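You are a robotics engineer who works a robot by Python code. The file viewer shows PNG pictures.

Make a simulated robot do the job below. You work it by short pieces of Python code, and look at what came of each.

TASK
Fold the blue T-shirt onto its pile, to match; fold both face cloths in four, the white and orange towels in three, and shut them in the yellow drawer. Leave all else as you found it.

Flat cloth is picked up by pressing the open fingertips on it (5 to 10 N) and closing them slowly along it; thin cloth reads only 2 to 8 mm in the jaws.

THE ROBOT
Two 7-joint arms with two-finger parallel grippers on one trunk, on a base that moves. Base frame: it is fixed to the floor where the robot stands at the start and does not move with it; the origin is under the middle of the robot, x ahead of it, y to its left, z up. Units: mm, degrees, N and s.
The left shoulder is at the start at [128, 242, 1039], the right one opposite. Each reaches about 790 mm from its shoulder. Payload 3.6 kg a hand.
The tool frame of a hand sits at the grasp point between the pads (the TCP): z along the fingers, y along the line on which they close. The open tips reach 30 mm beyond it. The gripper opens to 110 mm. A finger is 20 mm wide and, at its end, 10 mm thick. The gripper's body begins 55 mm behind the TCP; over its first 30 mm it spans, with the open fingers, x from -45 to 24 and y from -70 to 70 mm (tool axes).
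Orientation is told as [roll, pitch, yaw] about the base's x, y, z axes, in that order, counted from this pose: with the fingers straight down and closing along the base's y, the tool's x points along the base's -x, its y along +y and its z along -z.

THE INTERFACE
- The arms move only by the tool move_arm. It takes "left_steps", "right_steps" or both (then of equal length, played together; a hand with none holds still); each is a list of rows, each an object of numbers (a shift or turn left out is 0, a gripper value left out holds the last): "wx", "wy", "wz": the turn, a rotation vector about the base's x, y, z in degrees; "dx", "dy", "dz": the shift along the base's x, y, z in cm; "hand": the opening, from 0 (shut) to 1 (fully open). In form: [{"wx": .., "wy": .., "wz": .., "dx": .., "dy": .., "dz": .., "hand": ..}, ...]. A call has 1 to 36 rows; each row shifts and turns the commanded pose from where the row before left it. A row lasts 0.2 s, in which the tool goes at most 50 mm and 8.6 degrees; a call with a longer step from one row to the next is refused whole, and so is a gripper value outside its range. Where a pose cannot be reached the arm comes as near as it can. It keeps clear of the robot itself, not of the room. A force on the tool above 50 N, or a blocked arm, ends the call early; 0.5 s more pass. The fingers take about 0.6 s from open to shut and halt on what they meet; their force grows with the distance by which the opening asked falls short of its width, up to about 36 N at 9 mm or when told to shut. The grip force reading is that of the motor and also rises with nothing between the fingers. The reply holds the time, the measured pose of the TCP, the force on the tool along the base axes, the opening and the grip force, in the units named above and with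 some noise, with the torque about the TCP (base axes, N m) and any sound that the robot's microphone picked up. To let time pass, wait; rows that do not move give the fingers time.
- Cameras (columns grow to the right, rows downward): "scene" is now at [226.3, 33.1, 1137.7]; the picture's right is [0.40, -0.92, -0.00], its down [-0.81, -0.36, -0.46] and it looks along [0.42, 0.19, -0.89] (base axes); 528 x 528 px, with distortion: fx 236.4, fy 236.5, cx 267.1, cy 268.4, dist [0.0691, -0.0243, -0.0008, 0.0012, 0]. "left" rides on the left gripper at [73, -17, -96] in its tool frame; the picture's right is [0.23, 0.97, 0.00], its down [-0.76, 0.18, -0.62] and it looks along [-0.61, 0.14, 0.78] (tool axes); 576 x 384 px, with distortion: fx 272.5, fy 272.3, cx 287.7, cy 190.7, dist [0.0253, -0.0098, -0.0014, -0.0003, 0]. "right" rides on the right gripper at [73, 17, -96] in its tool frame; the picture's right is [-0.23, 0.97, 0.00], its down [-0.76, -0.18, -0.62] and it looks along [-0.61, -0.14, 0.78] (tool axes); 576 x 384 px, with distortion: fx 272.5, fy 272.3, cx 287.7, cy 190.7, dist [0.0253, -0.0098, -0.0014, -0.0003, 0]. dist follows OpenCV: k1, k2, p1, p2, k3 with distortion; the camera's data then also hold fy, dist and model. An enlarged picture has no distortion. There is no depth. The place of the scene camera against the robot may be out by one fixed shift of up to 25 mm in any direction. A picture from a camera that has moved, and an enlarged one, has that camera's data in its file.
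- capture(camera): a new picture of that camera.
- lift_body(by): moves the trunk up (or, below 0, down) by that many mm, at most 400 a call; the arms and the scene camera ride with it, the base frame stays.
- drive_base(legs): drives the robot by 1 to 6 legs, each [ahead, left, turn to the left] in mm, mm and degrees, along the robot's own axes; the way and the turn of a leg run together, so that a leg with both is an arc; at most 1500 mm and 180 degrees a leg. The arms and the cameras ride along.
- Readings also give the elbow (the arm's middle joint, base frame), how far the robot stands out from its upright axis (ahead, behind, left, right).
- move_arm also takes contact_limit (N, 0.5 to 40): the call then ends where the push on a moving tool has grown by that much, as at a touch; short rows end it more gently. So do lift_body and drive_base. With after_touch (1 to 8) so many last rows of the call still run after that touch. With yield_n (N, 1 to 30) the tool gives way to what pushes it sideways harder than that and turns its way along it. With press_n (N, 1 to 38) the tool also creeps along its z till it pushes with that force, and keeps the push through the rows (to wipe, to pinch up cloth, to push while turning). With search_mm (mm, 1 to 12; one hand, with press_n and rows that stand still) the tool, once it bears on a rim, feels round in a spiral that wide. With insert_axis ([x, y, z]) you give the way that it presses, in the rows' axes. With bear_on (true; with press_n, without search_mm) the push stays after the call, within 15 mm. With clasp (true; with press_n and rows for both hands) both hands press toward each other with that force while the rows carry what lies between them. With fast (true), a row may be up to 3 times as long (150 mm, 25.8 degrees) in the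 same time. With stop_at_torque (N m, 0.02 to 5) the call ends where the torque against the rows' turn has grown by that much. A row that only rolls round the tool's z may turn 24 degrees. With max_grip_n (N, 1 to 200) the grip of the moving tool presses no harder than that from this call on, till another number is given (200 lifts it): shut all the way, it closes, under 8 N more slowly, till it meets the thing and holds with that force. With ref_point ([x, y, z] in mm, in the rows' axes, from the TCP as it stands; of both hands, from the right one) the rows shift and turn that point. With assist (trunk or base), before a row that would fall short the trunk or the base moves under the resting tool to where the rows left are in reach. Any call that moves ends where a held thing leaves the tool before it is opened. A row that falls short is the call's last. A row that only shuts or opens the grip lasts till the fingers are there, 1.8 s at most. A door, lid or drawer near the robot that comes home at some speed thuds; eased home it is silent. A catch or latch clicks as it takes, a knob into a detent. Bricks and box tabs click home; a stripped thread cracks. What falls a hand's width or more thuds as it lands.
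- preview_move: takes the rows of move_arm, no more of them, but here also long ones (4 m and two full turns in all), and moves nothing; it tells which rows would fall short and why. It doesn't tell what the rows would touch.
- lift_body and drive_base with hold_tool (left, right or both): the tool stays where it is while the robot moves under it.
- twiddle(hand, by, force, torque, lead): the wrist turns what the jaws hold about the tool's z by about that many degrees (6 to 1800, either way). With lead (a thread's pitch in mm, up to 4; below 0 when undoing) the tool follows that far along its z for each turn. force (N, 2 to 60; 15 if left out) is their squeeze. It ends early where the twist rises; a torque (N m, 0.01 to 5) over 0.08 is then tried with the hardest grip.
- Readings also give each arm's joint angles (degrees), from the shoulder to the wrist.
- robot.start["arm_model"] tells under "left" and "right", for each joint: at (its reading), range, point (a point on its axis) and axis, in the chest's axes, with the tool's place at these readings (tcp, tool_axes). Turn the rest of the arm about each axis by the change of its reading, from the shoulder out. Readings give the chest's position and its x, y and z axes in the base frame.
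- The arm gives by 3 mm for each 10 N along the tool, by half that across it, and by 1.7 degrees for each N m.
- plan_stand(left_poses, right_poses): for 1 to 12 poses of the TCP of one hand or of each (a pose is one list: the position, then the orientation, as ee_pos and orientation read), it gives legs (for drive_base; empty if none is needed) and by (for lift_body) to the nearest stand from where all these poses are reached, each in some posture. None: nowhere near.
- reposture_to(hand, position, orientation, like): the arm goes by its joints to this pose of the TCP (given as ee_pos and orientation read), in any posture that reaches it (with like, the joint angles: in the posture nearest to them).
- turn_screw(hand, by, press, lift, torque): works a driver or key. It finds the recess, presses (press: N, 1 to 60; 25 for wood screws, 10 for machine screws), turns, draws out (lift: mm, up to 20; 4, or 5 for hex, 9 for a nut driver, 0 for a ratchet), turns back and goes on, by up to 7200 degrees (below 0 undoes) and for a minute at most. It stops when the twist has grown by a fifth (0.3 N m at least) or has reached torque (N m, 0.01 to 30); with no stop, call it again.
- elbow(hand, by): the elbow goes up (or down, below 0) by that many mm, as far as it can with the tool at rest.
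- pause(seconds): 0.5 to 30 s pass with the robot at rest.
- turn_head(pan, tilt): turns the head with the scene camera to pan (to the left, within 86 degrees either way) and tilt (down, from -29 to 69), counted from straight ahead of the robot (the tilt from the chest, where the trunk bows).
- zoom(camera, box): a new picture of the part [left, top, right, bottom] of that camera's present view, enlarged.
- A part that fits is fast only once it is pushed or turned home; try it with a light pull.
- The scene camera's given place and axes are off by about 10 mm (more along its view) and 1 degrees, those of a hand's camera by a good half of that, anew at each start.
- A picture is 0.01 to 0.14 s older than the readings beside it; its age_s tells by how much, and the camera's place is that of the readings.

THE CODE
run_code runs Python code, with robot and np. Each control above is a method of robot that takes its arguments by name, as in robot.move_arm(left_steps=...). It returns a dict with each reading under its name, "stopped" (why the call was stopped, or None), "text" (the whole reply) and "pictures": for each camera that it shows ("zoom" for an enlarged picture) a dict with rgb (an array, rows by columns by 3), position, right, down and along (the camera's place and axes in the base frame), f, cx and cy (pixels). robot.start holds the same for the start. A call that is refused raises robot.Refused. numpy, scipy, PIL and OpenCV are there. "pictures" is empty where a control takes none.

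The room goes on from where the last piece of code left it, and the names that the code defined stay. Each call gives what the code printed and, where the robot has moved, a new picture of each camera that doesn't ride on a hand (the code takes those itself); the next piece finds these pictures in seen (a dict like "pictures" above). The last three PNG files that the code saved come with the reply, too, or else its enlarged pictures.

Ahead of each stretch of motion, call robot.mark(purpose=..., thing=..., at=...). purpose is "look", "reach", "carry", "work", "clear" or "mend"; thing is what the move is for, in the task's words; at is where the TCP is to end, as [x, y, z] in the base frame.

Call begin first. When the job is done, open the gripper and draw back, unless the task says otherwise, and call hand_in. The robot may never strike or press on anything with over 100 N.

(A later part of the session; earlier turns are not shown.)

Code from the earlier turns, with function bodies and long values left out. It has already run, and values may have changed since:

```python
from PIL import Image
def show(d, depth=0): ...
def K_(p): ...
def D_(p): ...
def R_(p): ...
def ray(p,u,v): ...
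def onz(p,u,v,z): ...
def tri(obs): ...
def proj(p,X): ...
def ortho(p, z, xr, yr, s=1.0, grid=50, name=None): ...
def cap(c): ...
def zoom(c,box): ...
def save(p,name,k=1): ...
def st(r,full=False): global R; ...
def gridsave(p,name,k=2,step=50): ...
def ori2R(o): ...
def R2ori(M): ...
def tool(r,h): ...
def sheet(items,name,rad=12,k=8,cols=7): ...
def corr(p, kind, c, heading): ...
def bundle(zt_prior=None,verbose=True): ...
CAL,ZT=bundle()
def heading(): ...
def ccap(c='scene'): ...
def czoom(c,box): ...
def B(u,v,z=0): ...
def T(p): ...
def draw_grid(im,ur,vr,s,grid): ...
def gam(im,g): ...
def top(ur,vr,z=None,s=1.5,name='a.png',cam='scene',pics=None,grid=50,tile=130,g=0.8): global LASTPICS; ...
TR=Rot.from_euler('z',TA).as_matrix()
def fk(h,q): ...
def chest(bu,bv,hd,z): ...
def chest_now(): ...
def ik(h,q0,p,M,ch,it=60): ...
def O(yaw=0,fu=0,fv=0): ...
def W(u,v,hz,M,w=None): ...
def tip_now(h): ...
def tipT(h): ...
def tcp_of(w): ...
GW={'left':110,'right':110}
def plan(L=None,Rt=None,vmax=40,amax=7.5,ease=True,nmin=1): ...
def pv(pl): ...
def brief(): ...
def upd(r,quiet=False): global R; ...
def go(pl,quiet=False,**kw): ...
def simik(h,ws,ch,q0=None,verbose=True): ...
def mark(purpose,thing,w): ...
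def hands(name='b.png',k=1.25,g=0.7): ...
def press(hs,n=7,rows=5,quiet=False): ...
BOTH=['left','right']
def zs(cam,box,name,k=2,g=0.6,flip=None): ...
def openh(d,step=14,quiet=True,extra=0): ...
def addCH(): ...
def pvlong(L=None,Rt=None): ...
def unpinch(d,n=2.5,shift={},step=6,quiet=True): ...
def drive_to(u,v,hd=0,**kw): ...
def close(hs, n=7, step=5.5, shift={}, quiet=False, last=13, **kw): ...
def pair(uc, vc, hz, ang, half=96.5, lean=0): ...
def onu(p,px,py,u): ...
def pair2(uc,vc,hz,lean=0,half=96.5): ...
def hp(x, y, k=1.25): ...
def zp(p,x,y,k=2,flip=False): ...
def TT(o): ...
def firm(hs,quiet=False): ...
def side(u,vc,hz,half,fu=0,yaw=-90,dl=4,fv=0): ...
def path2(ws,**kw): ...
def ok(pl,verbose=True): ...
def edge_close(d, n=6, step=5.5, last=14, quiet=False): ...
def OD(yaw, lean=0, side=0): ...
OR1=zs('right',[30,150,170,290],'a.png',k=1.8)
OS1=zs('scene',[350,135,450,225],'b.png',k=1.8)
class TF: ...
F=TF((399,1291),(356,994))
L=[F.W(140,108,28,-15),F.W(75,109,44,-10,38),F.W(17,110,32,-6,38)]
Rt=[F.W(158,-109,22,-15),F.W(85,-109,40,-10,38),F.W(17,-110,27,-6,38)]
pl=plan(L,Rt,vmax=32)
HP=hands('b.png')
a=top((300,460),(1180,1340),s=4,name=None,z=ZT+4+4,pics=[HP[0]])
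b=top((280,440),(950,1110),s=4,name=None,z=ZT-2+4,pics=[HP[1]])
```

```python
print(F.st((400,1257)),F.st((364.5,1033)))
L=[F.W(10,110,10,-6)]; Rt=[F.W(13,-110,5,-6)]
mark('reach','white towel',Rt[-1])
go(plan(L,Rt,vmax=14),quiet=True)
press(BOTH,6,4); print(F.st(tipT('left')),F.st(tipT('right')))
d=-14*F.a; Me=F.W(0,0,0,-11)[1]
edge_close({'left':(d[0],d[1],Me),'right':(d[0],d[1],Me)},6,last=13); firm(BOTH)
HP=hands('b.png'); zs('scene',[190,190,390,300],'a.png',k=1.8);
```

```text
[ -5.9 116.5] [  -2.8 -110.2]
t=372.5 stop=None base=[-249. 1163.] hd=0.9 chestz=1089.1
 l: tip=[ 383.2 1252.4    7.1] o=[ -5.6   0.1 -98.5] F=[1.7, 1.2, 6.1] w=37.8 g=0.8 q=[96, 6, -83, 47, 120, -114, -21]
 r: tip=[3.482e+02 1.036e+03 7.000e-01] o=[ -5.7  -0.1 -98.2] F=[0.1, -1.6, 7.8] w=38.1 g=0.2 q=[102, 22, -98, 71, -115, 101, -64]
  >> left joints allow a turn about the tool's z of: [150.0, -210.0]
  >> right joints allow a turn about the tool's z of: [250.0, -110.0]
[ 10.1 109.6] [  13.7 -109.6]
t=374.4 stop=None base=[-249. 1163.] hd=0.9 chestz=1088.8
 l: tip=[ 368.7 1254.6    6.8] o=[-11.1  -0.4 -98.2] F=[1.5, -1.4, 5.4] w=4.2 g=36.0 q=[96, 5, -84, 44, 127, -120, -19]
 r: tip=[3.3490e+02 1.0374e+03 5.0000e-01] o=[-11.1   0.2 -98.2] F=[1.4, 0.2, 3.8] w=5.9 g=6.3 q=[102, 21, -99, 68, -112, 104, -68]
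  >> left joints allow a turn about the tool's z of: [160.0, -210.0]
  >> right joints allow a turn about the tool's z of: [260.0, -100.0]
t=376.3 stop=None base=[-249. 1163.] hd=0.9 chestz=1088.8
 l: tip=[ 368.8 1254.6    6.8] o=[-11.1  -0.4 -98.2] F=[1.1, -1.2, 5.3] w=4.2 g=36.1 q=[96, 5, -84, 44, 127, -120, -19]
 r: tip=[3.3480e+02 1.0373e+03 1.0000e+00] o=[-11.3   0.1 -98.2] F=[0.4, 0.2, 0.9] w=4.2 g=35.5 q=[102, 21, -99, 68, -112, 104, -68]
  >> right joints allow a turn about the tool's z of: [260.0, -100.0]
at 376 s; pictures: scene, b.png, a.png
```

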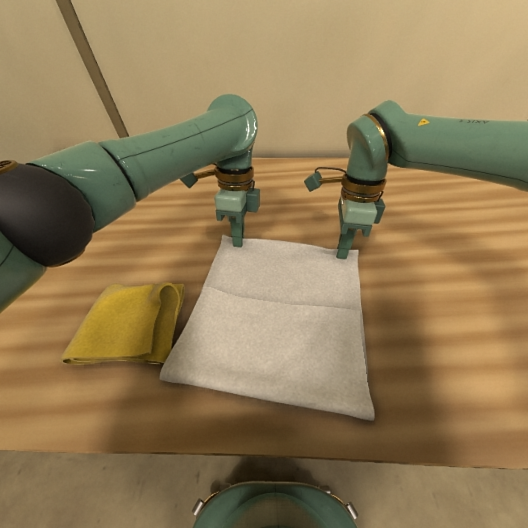

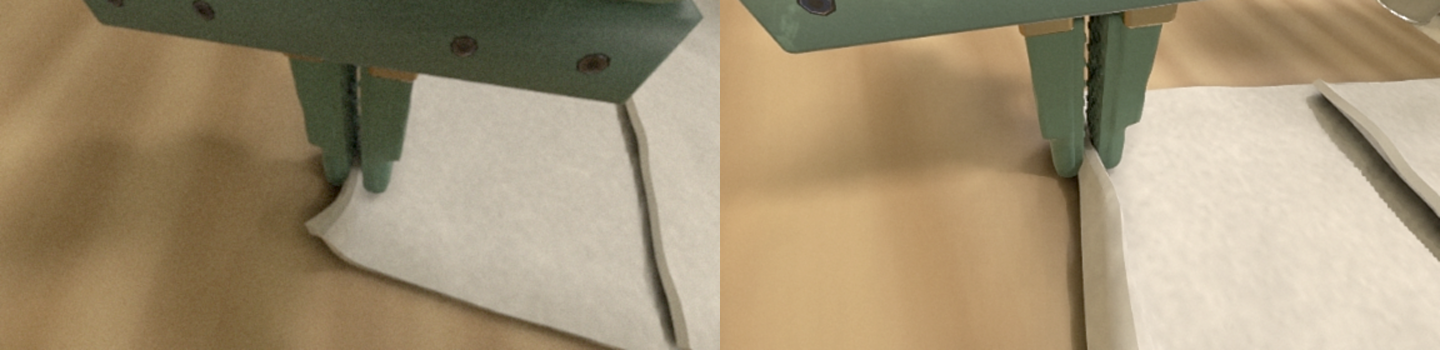

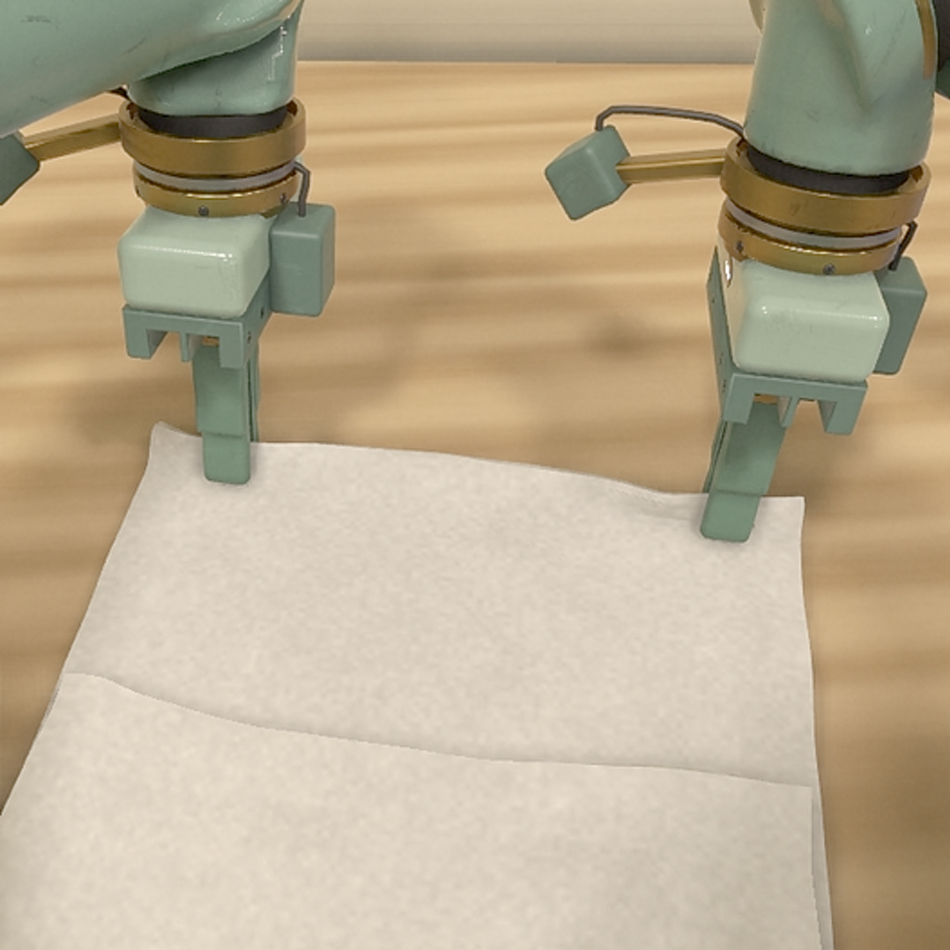

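```python
path=[(36,42,-11),(76,88,-8),(150,112,-3),(220,90,3),(262,50,6),(281,27,7)]
L=[F.W(s-3,110,z+4,l) for s,z,l in path]; Rt=[F.W(s,-110,z,l) for s,z,l in path]
mark('work','white towel',Rt[-1])
pl=plan(L,Rt,vmax=26)
if ok(pl): go(pl)
HP=hands('b.png'); top((0,450),(950,1450),s=2,name='a.png',z=ZT+10);
```

```text
rows 15 every row is in reach
t=380.5 stop=None base=[-249. 1163.] hd=0.9 chestz=1088.8
 l: tip=[ 117.2 1292.1   29.2] o=[  6.6   0.1 -98.2] F=[0.1, -0.4, 0.9] w=4.2 g=36.4 q=[98, 40, -92, 140, 111, -110, 36]
 r: tip=[  83.6 1074.3   24.2] o=[  7.1   0.3 -98.4] F=[0.1, 0.4, -0.1] w=4.2 g=36.1 q=[104, 27, -100, 142, -138, 107, 1]
  >> left joints allow a turn about the tool's z of: [230.0, -140.0]
  >> right joints allow a turn about the tool's z of: [190.0, -80.0]
at 380 s; pictures: scene, b.png, a.png
```

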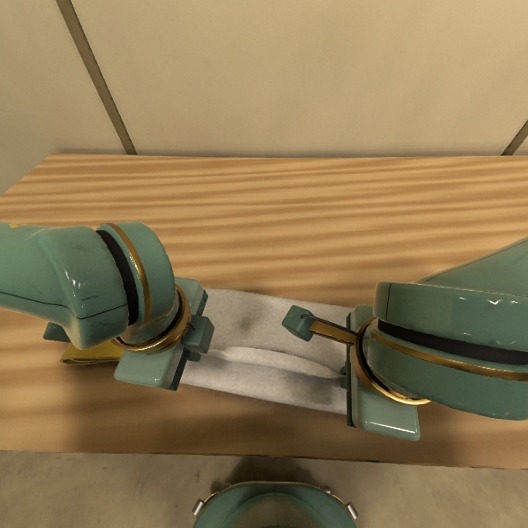

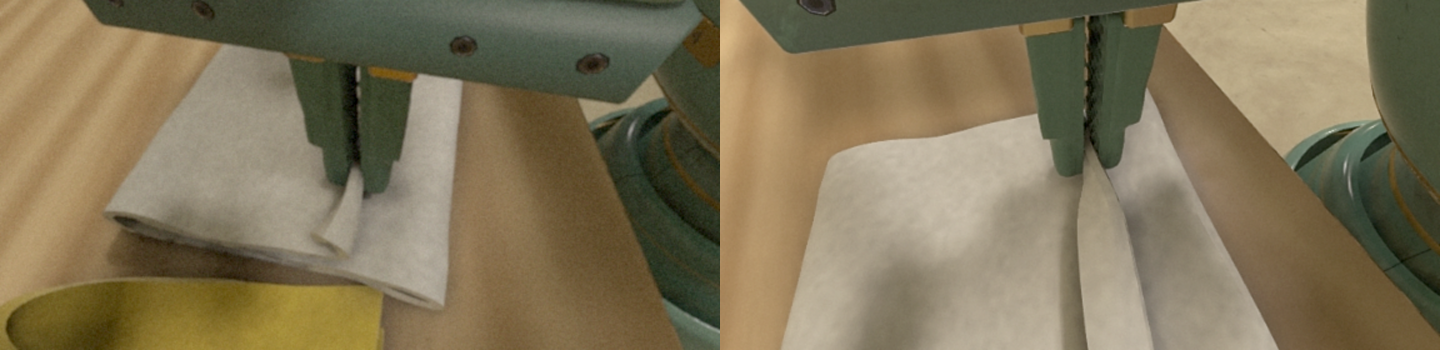

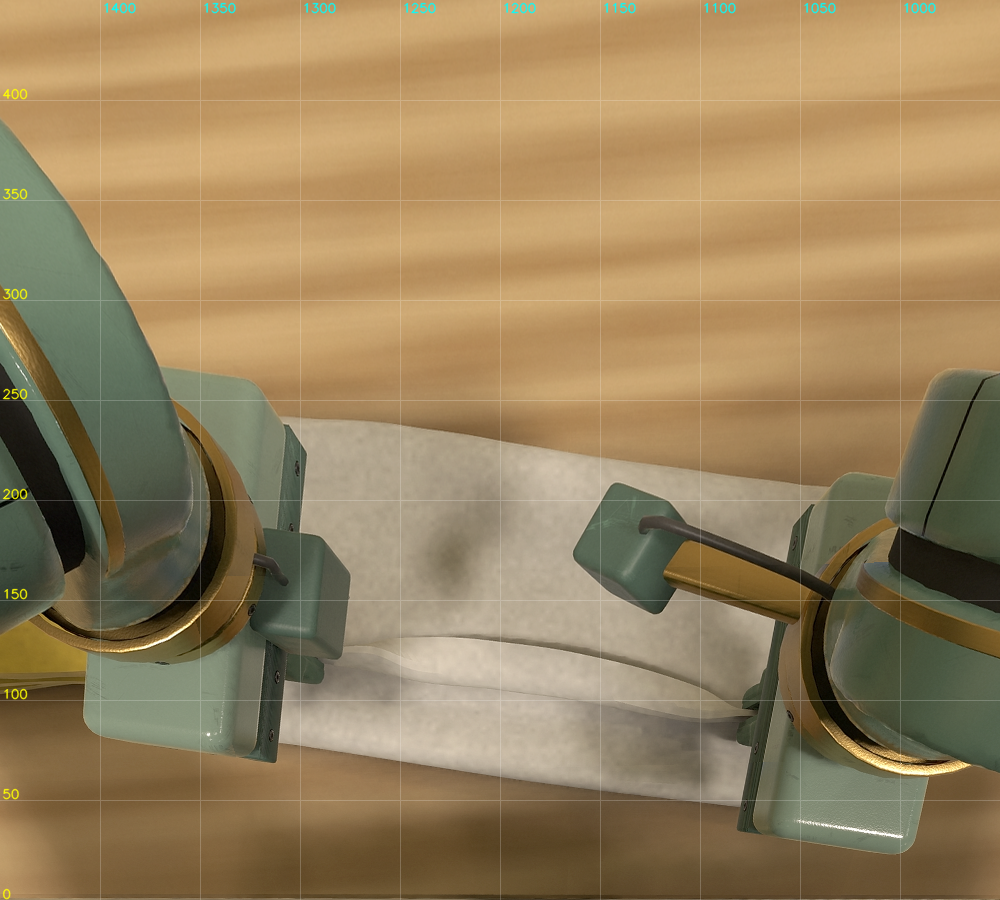

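```python
mark('clear','white towel',F.W(288,-110,25,4))
GW['left']=4;GW['right']=4
go(plan([F.W(286,110,30,4,26)],[F.W(289,-110,25,4,26)],vmax=3,ease=False))
HP=hands('b.png'); top((0,450),(950,1450),s=2,name='a.png',z=ZT+10);
```

```text
t=381.6 stop=None base=[-249. 1163.] hd=0.9 chestz=1088.8
 l: tip=[ 111.2 1291.8   29.9] o=[  4.3  -0.3 -98.1] F=[0.2, -0.3, 0.5] w=26.2 g=0.0 q=[98, 40, -92, 139, 113, -109, 36]
 r: tip=[  76.  1074.7   25.3] o=[  4.1  -0.3 -98.4] F=[-0.1, 0.3, -0.3] w=26.2 g=0.1 q=[102, 28, -97, 141, -136, 108, -1]
  >> left joints allow a turn about the tool's z of: [230.0, -140.0]
  >> right joints allow a turn about the tool's z of: [200.0, -80.0]
at 382 s; pictures: scene, b.png, a.png
```

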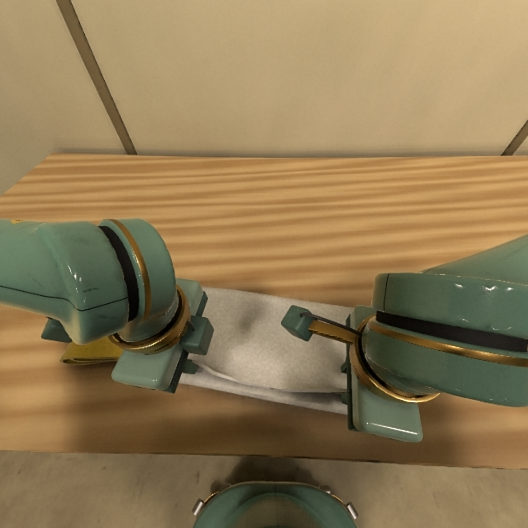

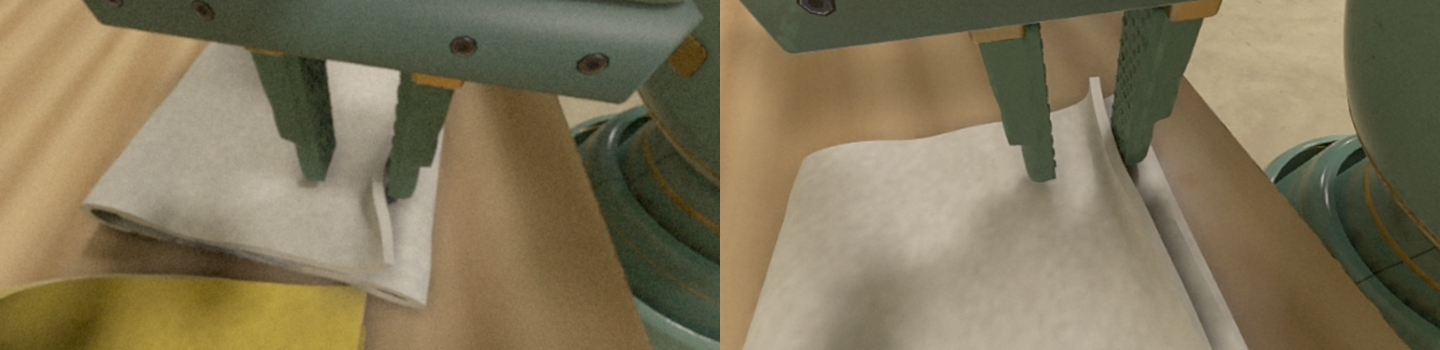

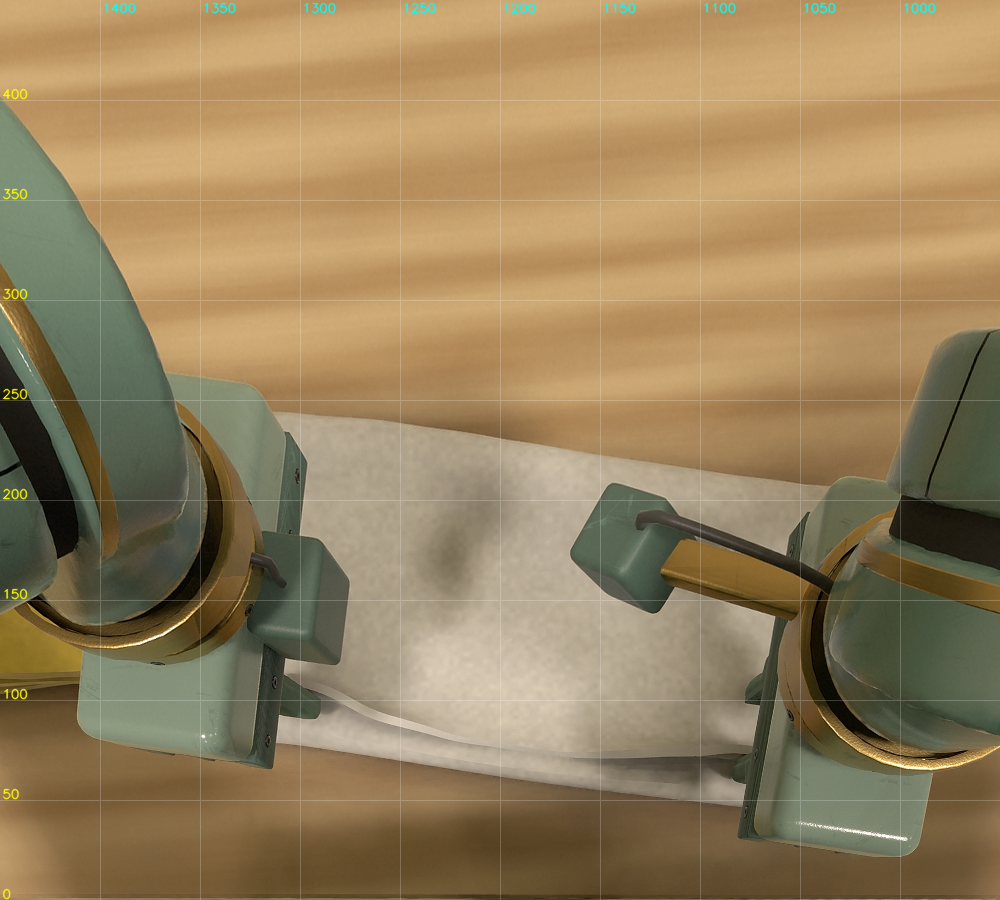

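```python
L=[F.W(306,110,28,-2),F.W(328,110,28,-8),F.W(330,116,60,-10),F.W(260,170,130,-4)]
Rt=[F.W(309,-110,23,-2),F.W(331,-110,23,-8),F.W(333,-116,56,-10),F.W(240,-190,130,-4)]
mark('clear','white towel',Rt[-1])
pl=plan(L,Rt,vmax=28)
if ok(pl): go(pl)
HP=hands('b.png'); top((0,350),(950,1450),s=2,name='a.png',z=ZT+12); zs('scene',[140,270,390,440],'c.png',k=1.8);
```

```text
rows 9 every row is in reach
t=384.6 stop=None base=[-249. 1163.] hd=0.9 chestz=1089.1
 l: tip=[ 144.  1347.3  129.6] o=[ -4.1   0.1 -98.2] F=[-0.2, -0.3, 0.5] w=26.2 g=0.0 q=[113, 49, -86, 128, 145, -118, 21]
 r: tip=[112.4 989.1 129. ] o=[ -3.9  -0.1 -98. ] F=[-0.2, -0.1, -0.5] w=26.2 g=0.1 q=[113, 50, -85, 136, -112, 115, -32]
  >> left joints allow a turn about the tool's z of: [220.0, -190.0]
  >> right joints allow a turn about the tool's z of: [230.0, -140.0]
at 385 s; pictures: scene, b.png, a.png, c.png
```

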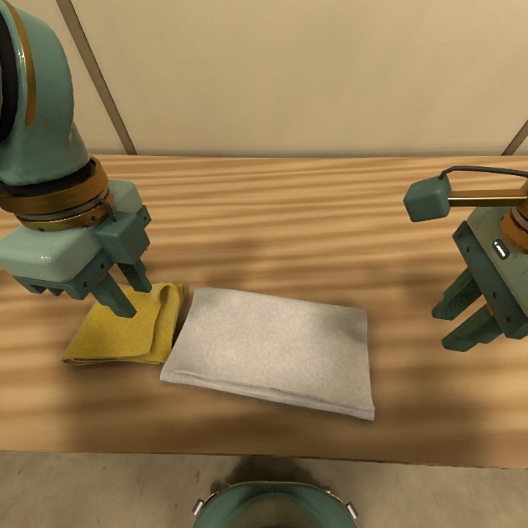

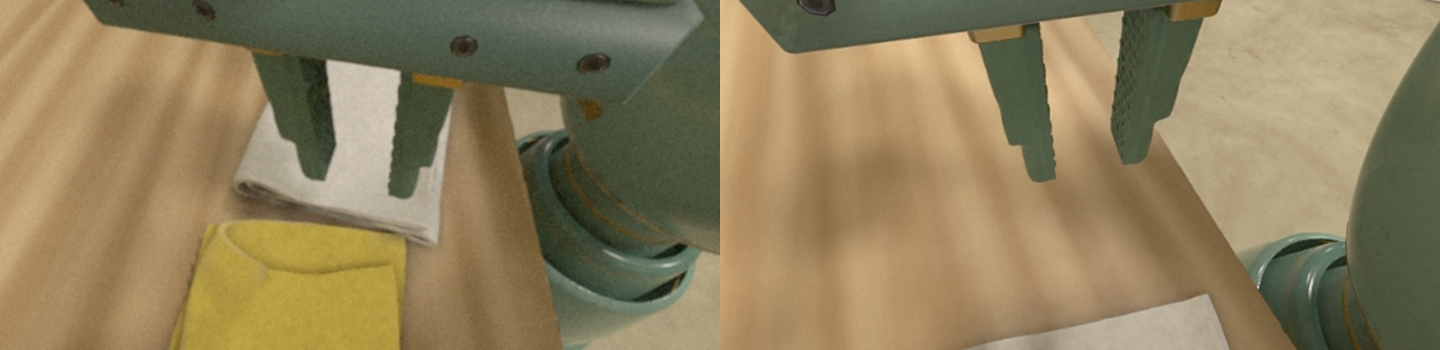

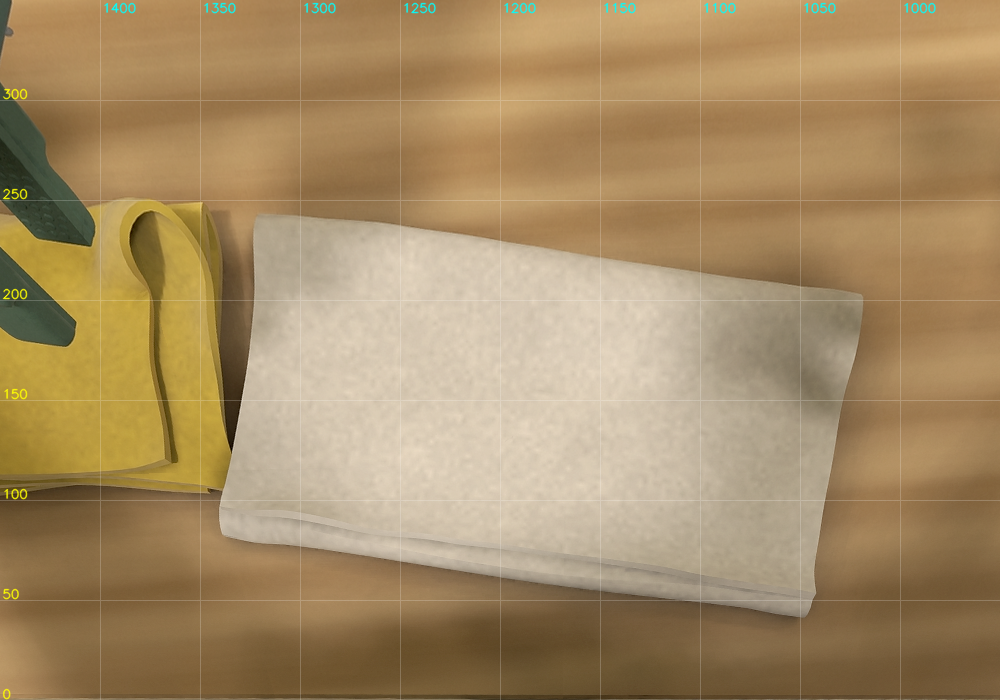

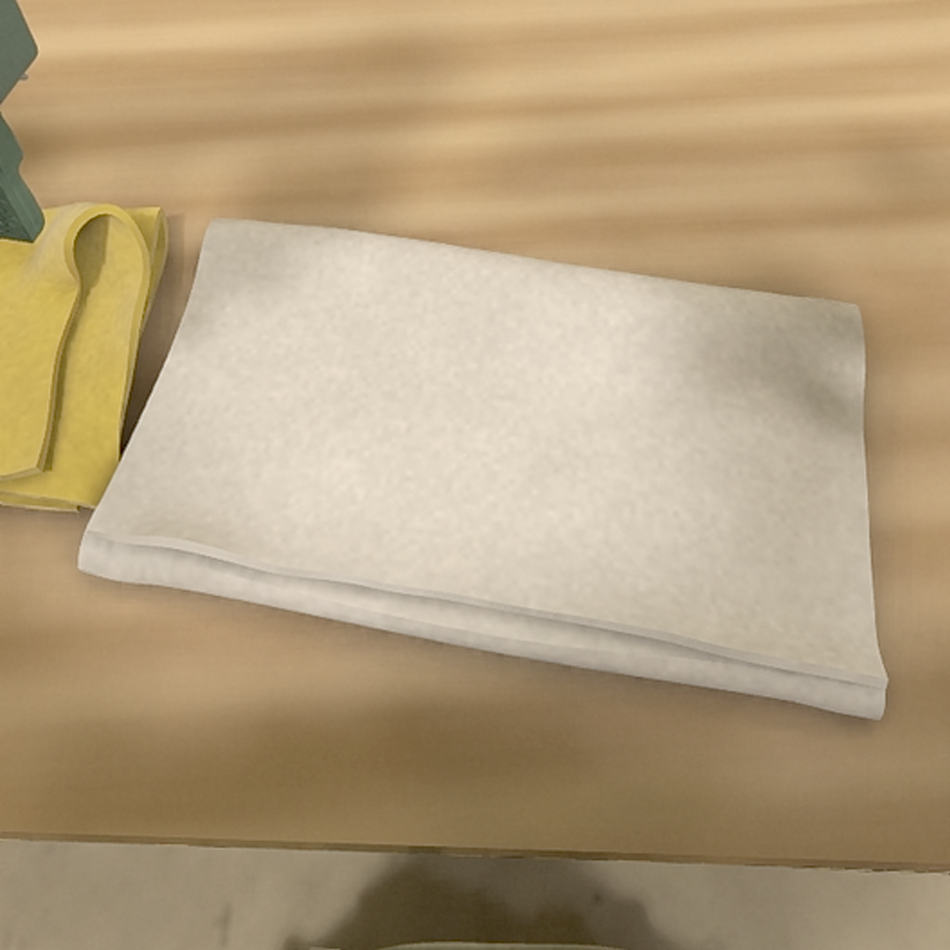

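```python
def OH(psi,lean,roll=0):
    a=np.radians(psi); return O(-90+psi+roll,lean*np.cos(a),lean*np.sin(a))
bv=1163; dv=bv-430; du=13
Rt=[W(250,900,150,OH(15,22)),W(400+du,110+dv,165,OH(35,45),40)]
L=[W(190,1380,145,O(-80,4)),W(230,1400,160,O(-70,10),44)]
simik('right',[W(400,110,165,OH(35,45)),W(490,180,70,OH(35,55)),W(515,198,62,OH(35,55))],chest(-262,430,0,1089));
robot.mark(purpose='reach',thing='orange towel',at=[float(x) for x in tcp_of(W(510,195,62,OH(35,55)))])
pl=plan(L,Rt)
if ok(pl):
    go(pl,quiet=True)
    drive_to(-262,420)
HP=hands('b.png')
OS2=zs('scene',[315,130,435,230],'a.png',k=1.8)
```

```text
r [400. 110. 966.] err 0.0 0.0 q [ 105.   65.  -85.   92.  -98.   61. -117.] elb [   4.  -83. 1090.] d 459.0
r [490. 180. 871.] err 0.0 0.0 q [  89.   47.  -80.   74.  -94.   36. -117.] elb [  72.  -22. 1026.] d 515.0
r [515. 198. 863.] err 0.0 0.0 q [  89.   41.  -80.   65.  -92.   37. -121.] elb [  93.    6. 1020.] d 537.0
rows 10 every row is in reach
t=392.0 stop=None base=[-261.  404.] hd=0.4 chestz=1089.4
 l: tip=[216.8 644.5 160.2] o=[  9.4  -3.3 -70.5] F=[0.2, -0.4, 0.6] w=44.4 g=0.1 q=[116, 56, -86, 121, 133, -116, 33]
 r: tip=[396.2  86.1 165.1] o=[ 44.9   0.1 -55.6] F=[-0.4, 1.1, -0.6] w=40.2 g=0.2 q=[102, 66, -80, 93, -101, 62, -116]
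at 392 s; pictures: scene, b.png, a.png
```

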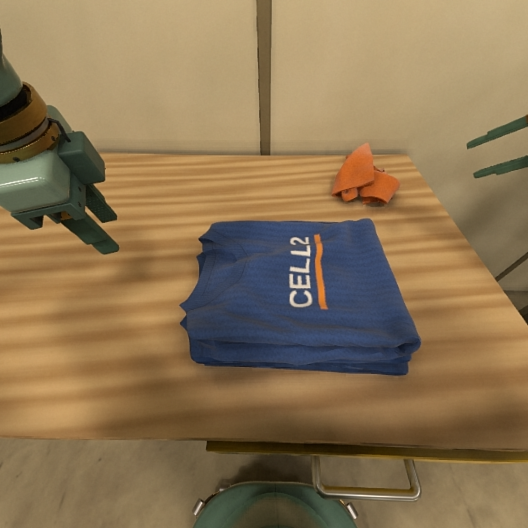

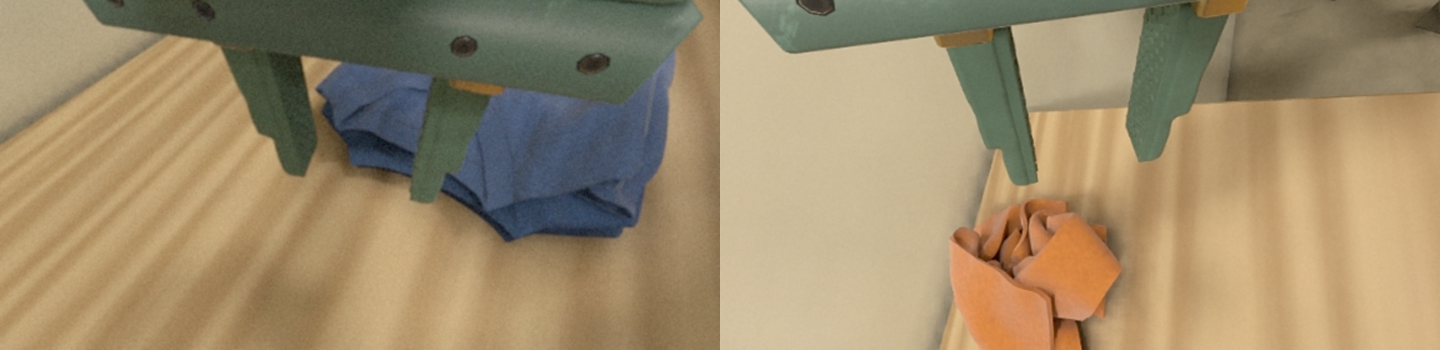

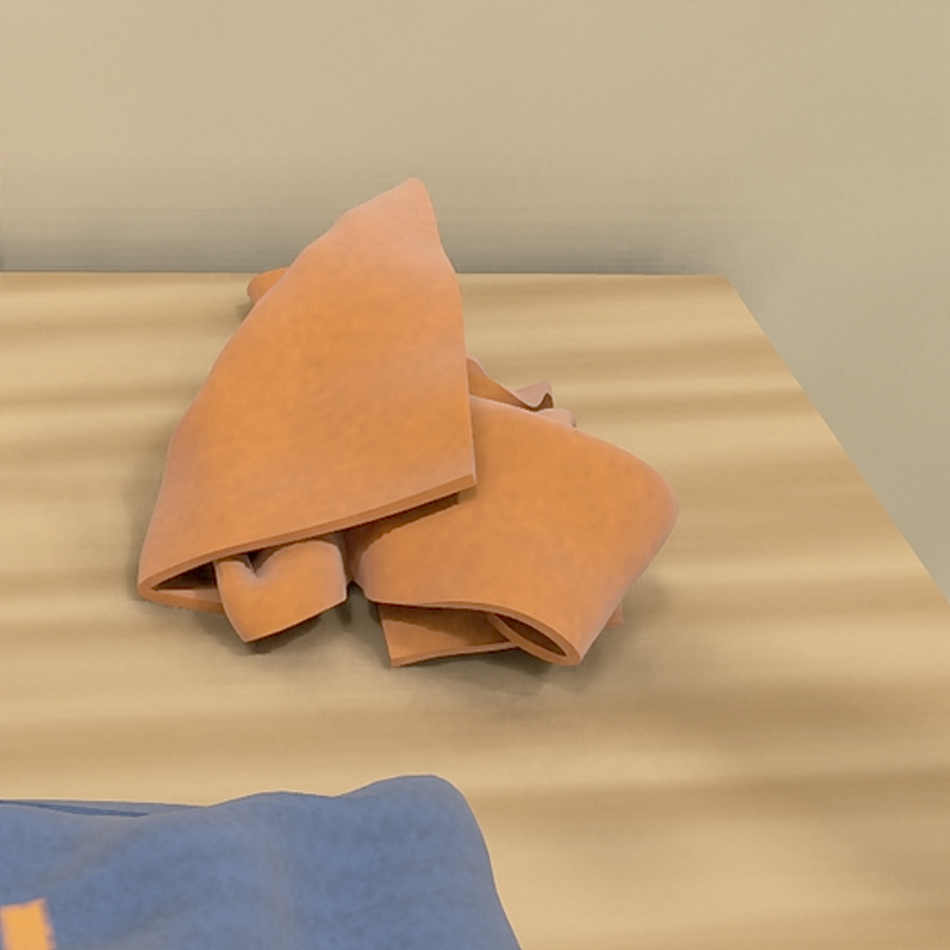

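```python
OR2=zs('right',[230,0,430,133],'a.png',k=2.0)
print(T(np.array(OR2['position']))-[0,0,ZT])
```

```text
[296.00282079 106.20563537 264.01362166]
at 392 s; pictures: a.png
```

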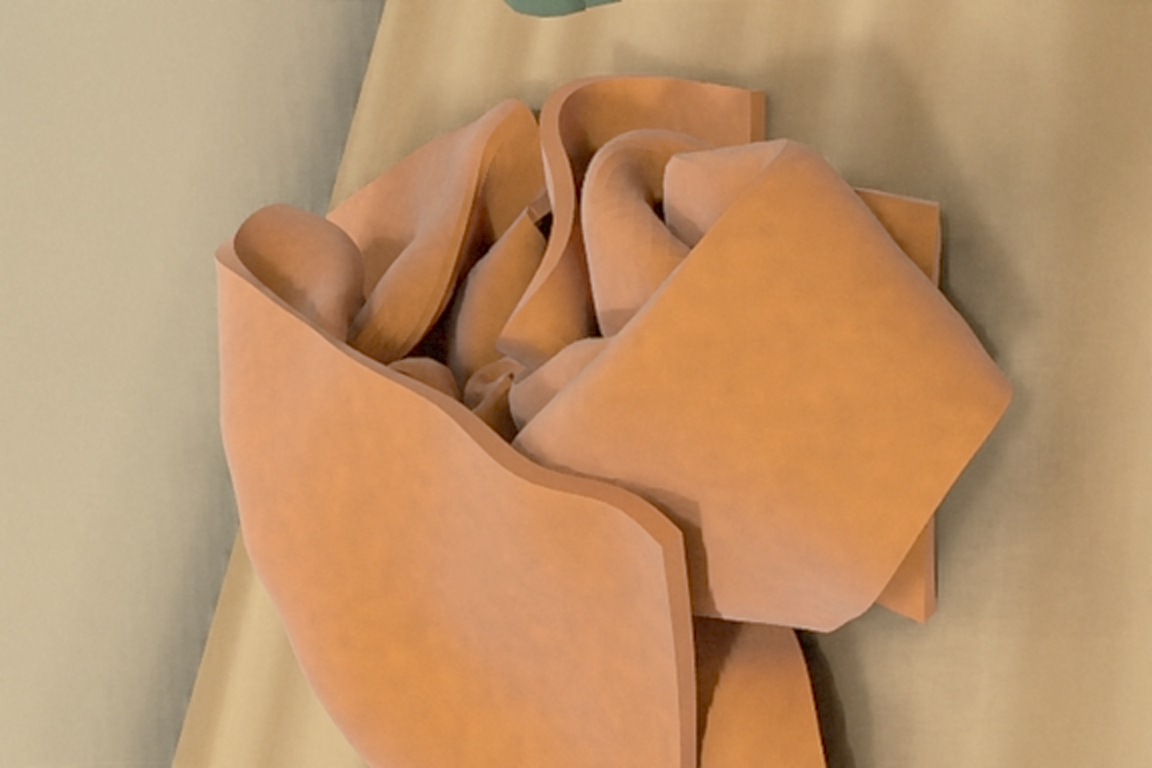

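```python
A=TT([zp(OR2,664,548,2,True),zp(OS2,472,474,1.8),zp(OS1,608,526,1.8),zp(OR1,548,322,1.8,True)]); print('A',A)
print('A2',TT([zp(OR2,664,548,2,True),zp(OS2,472,474,1.8)]))
print('Bc',TT([zp(OR2,922,620,2,True),zp(OS2,393,662,1.8)]))
print('peak',TT([zp(OR2,222,250,2,True),zp(OS2,415,180,1.8)]))
print('fold',TT([zp(OR2,1010,395,2,True),zp(OS2,580,660,1.8)]))
print('c3',TT([zp(OR2,938,203,2,True),zp(OS2,622,620,1.8)]))
def curve3(pa,ptsa,ka,fa,pb,ptsb,kb,fb):
    pb_=np.array(ptsb,float); t=np.linspace(0,len(pb_)-1,200); xs=np.interp(t,np.arange(len(pb_)),pb_[:,0]); ys=np.interp(t,np.arange(len(pb_)),pb_[:,1])
    for x,y in ptsa:
        best=min((TT([zp(pa,x,y,ka,fa),zp(pb,a,b,kb,fb)]) for a,b in zip(xs,ys)),key=lambda r:r[1][0]); print((x,y),best)
print('edge2'); curve3(OR2,[(610,505),(525,478),(440,410),(340,348)],2,True,OS2,[(472,474),(470,400),(465,330),(455,275),(440,240),(430,195),(415,180)],1.8,False)
print('edge1'); curve3(OR2,[(674,640),(680,760)],2,True,OS2,[(472,474),(400,497),(300,530),(200,556),(140,590)],1.8,False)
print('left wrap',TT([zp(OS2,142,592,1.8),zp(OS1,162,668,1.8)]))
```

```text
A (array([508., 185.,  60.]), [3.7, 1.0, 1.6, 4.5])
A2 (array([512., 183.,  58.]), [0.4, 0.4])
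Bc (array([499., 192.,   1.]), [0.5, 0.5])
peak (array([668., 168.,  73.]), [1.6, 1.6])
fold (array([475., 147.,  20.]), [0.1, 0.1])
c3 (array([507., 120.,  10.]), [1.1, 1.1])
edge2
(610, 505) (array([526., 180.,  60.]), [0.1, 0.1])
(525, 478) (array([540., 180.,  68.]), [0.0, 0.0])
(440, 410) (array([566., 176.,  71.]), [0.0, 0.0])
(340, 348) (array([598., 173.,  76.]), [0.1, 0.1])
edge1
(674, 640) (array([615., 241., -50.]), [0.0, 0.0])
(680, 760) (array([576., 249., -21.]), [0.0, 0.0])
left wrap (array([539., 265.,  -1.]), [0.3, 0.3])
at 392 s; pictures: none, as the robot has not moved
```

```python
def OZ(z,y):
    z=np.array(z,float); z/=np.linalg.norm(z); y=np.array(y,float); y-=z*(y@z); y/=np.linalg.norm(y); x=np.cross(y,z)
    return TR@np.stack([x,y,z],1)
def dirn(psi,pitch): return np.array([np.cos(np.radians(psi))*np.cos(np.radians(pitch)),np.sin(np.radians(psi))*np.cos(np.radians(pitch)),np.sin(np.radians(pitch))])
zA=dirn(26,-20); MA=OZ(zA,(-0.10,0.36,0.92))
print((TR.T@MA).round(2),(TR.T@tool(R,'right')[1]).round(2))
yA=(TR.T@MA)[:,1]; xA=(TR.T@MA)[:,0]
cA=np.array([510,186,56.])+yA*6
p=cA-zA*26
Rt=[W(450,148,108,OH(30,60),32),W(*p,MA,28)]
mark('reach','orange towel',Rt[-1])
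pl=plan(None,Rt,vmax=30)
simik('right',Rt+[W(*(cA+zA*25),MA)],chest(-261,404,0.4,1089));
if ok(pl): go(pl)
OR3=zs('right',[170,20,410,180],'a.png',k=2.0); OS3=zs('scene',[315,130,435,230],'b.png',k=1.8)
```

```text
[[-0.52  0.12  0.84]
 [ 0.77  0.48  0.41]
 [-0.36  0.87 -0.34]] [[-0.57  0.58  0.58]
 [ 0.82  0.4   0.4 ]
 [ 0.    0.71 -0.71]]
r [450. 148. 909.] err 0.0 0.0 q [  85.   58.  -75.   93. -117.   34.  -90.] elb [  31.  -86. 1030.] d 454.0
r [489. 178. 871.] err 0.0 0.0 q [  73.   49.  -69.   86. -141.   21.  -89.] elb [ 51. -52. 977.] d 480.0
r [532. 199. 853.] err 0.0 0.0 q [  80.   40.  -78.   71. -133.   13.  -91.] elb [ 89. -13. 984.] d 523.0
rows 8 every row is in reach
t=394.1 stop=None base=[-261.  405.] hd=0.4 chestz=1089.3
 l: tip=[217.1 645.4 160. ] o=[  9.4  -3.3 -70.5] F=[0.0, -0.4, 0.6] w=44.4 g=0.1 q=[116, 56, -86, 121, 133, -116, 33]
 r: tip=[488.6 179.1  70.5] o=[ 68.4 -21.1 -55.8] F=[-0.8, 2.3, -0.5] w=28.0 g=0.0 q=[77, 49, -74, 85, -142, 18, -85]
  >> right joints allow a turn about the tool's z of: [350.0, -120.0]
at 394 s; pictures: scene, a.png, b.png
```

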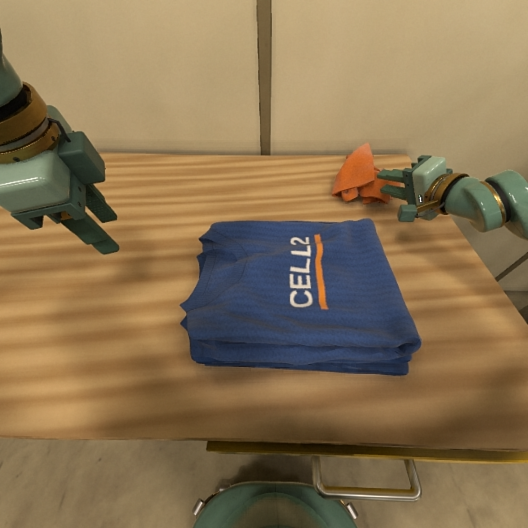

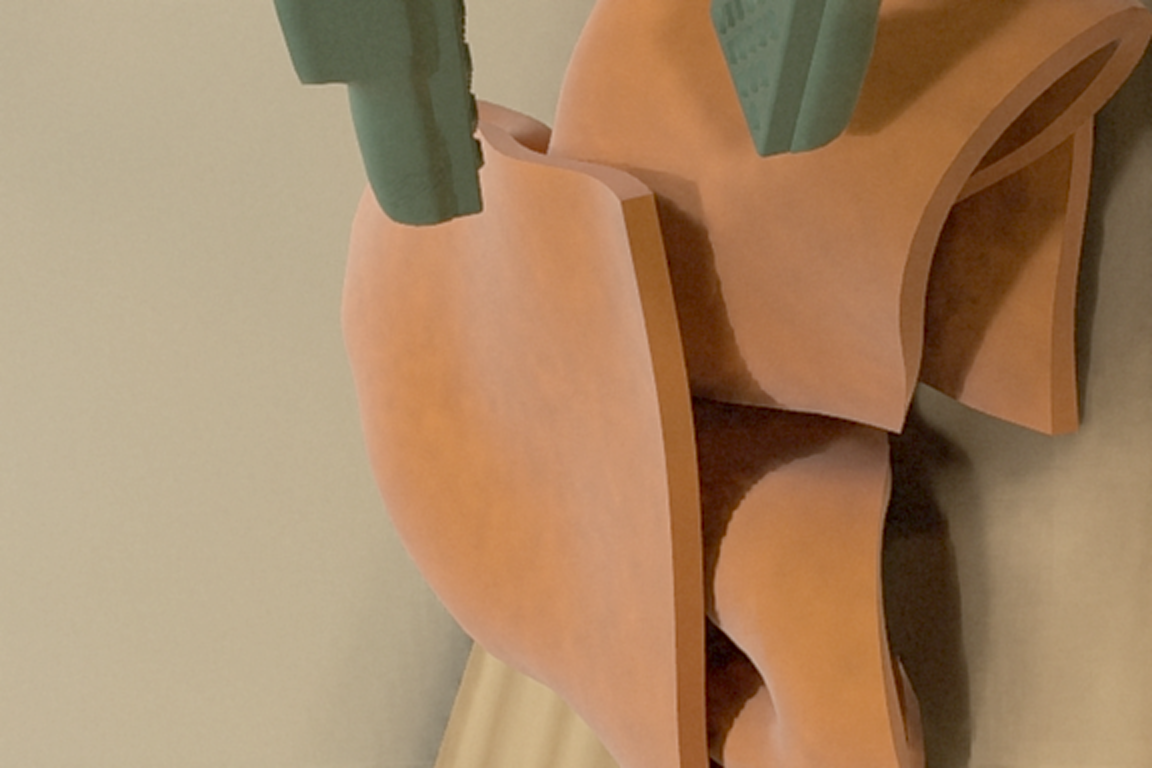

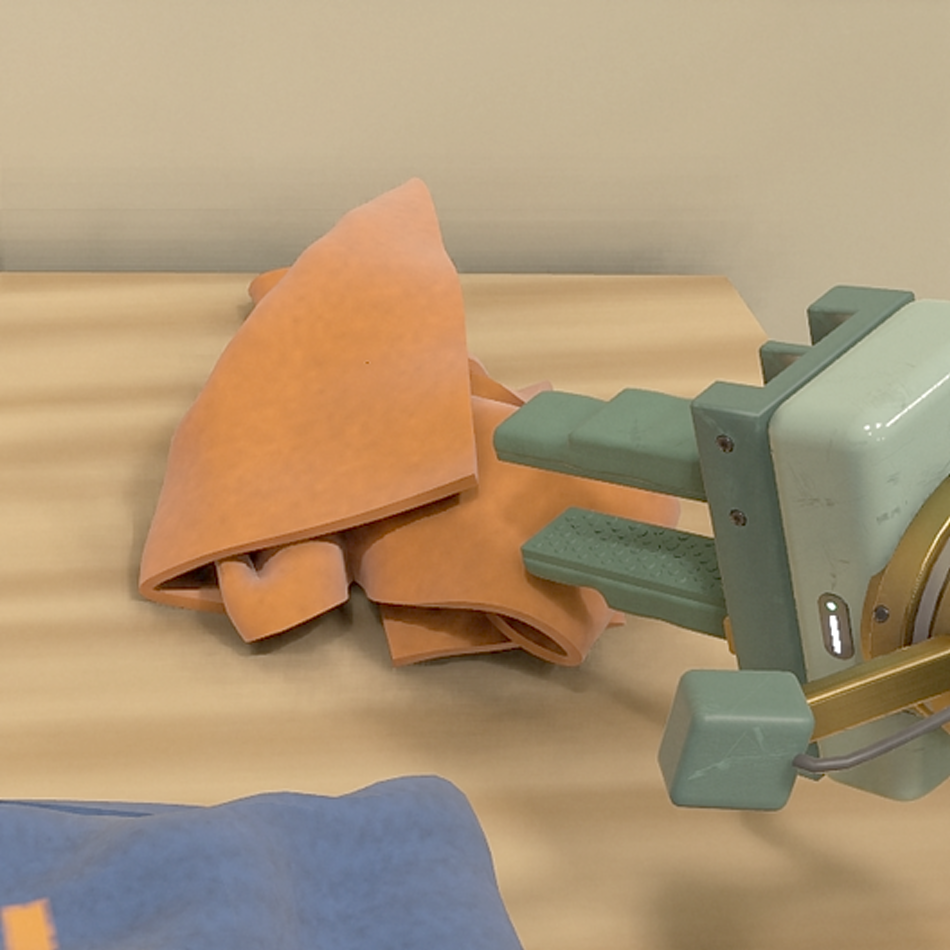

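```python
def toolc(h,pT):
    t,M=tip_now(h); return (M.T@(B(pT[0],pT[1],ZT+pT[2])-t)).round(1)
for nm,o in dict(Atop=[zp(OR3,623,200,2,True),zp(OR2,664,548,2,True)],Atop2=[zp(OR3,623,200,2,True),zp(OS3,474,474,1.8)],Abot=[zp(OR3,653,195,2,True),zp(OR2,682,530,2,True)],
                 Bc=[zp(OR3,1053,433,2,True),zp(OR2,922,620,2,True)],nose=[zp(OR3,900,432,2,True),zp(OR2,832,630,2,True)]).items():
    x,e=TT(o); print(nm,x,e,toolc('right',x))
def c3(pa,ptsa,ka,fa,pb,ptsb,kb,fb,h='right'):
    pb_=np.array(ptsb,float); t=np.linspace(0,len(pb_)-1,200); xs=np.interp(t,np.arange(len(pb_)),pb_[:,0]); ys=np.interp(t,np.arange(len(pb_)),pb_[:,1])
    for x,y in ptsa:
        best=min((TT([zp(pa,x,y,ka,fa),zp(pb,a,b,kb,fb)]) for a,b in zip(xs,ys)),key=lambda r:r[1][0]); print((x,y),best,toolc(h,best[0]))
print('edge1'); c3(OR2,[(674,640),(680,760)],2,True,OR3,[(623,200),(645,330),(662,440),(672,560),(677,760)],2,True)
print('edge2'); c3(OR2,[(620,512),(525,478),(440,410)],2,True,OR3,[(623,200),(605,182),(570,168),(520,160),(490,143)],2,True)
print('shadow'); print([toolc('right',TT([zp(OR3,695,182,2,True),zp(OR2,700,502,2,True)])[0])],TT([zp(OR3,695,182,2,True),zp(OR2,700,502,2,True)]))
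```

```text
Atop [513. 184.  58.] [1.5, 1.5] [-4.5 -5.7 26.9]
Atop2 [508. 186.  61.] [0.5, 0.5] [-1.4 -2.7 22.5]
Abot [514. 182.  54.] [1.9, 1.9] [ -5.1 -10.   28.3]
Bc [502. 195.  -0.] [1.8, 1.8] [ 30.6 -51.9  42.1]
nose [511. 200.  14.] [2.7, 2.7] [ 24.7 -36.3  47. ]
edge1
(674, 640) (array([508., 196.,  55.]), [0.0, 0.0]) [ 8.5 -3.  28.7]
(680, 760) (array([512., 216.,  44.]), [0.0, 0.0]) [25.8 -2.4 44.1]
edge2
(620, 512) (array([530., 184.,  54.]), [1.0, 1.0]) [-12.   -7.1  42.7]
(525, 478) (array([547., 182.,  63.]), [0.0, 0.0]) [-25.7   1.7  53.1]
(440, 410) (array([583., 180.,  60.]), [0.0, 0.0]) [-45.    2.3  83.7]
shadow
[array([ -6.9, -16.3,  31.7])] (array([517., 179.,  48.]), [1.8, 1.8])
at 394 s; pictures: none, as the robot has not moved
```

```python
def Wt(h,dx,dy,dz,w=None,M=None):
    t,M0=tip_now(h); return (t+M0@[dx,dy,dz],M0 if M is None else M,w)
w=Wt('right',1.5,1.5,47)
mark('reach','orange towel',w)
go(plan(None,[w],vmax=12))
zs('right',[170,20,410,180],'a.png',k=1.5); zs('scene',[315,130,435,230],'b.png',k=1.4);
```

```text
t=395.5 stop=None base=[-261.  405.] hd=0.4 chestz=1089.3
 l: tip=[217.2 645.4 159.9] o=[  9.4  -3.3 -70.5] F=[0.1, -0.5, 0.6] w=44.4 g=0.0 q=[116, 55, -86, 121, 133, -116, 33]
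 r: tip=[528.  200.5  55.1] o=[ 68.3 -21.1 -55.8] F=[-1.0, 2.1, -0.5] w=28.0 g=0.0 q=[82, 40, -81, 71, -134, 12, -88]
  >> right joints allow a turn about the tool's z of: [350.0, -120.0]
at 396 s; pictures: scene, a.png, b.png
```

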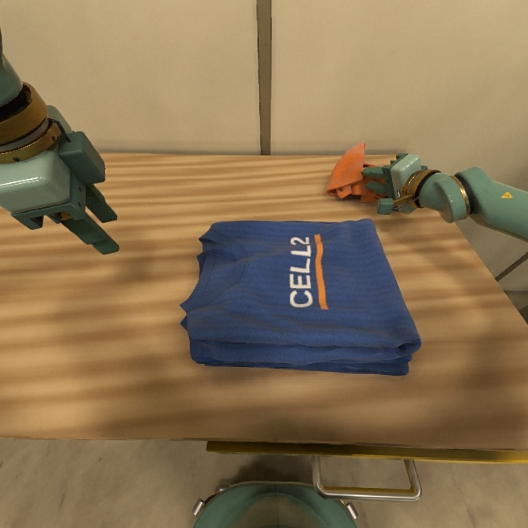

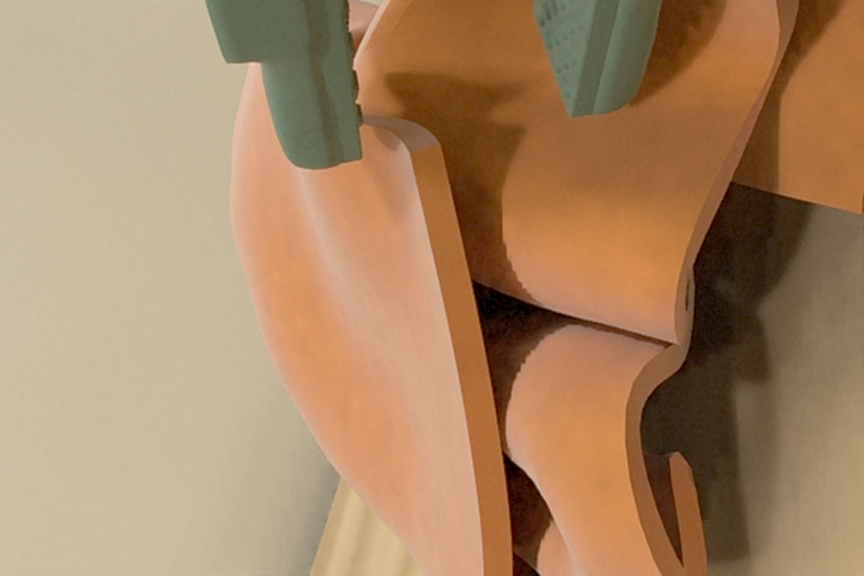

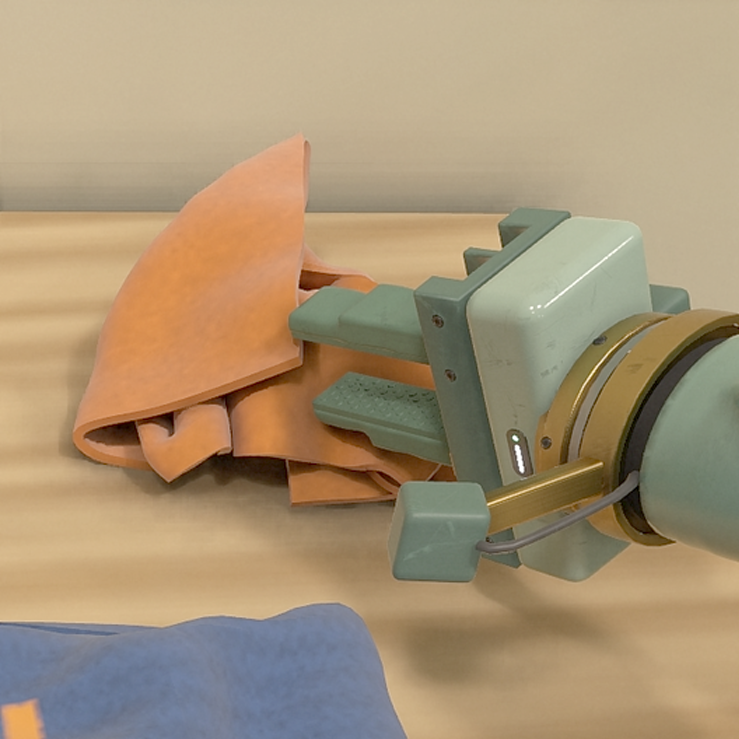

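```python
OR4=zs('right',[170,20,410,180],'a.png',k=1.5); OS4=zs('scene',[340,150,400,210],'b.png',k=1.6)
x,e=TT([zp(OR4,412,152,1.5,True),zp(czoom('scene',[315,130,435,230]),301,355,1.4)]); print(x,e,toolc('right',x))
```

```text
[515. 211.  61.] [1.4, 1.4] [12.8  8.7 -8.7]
at 396 s; pictures: a.png, b.png
```

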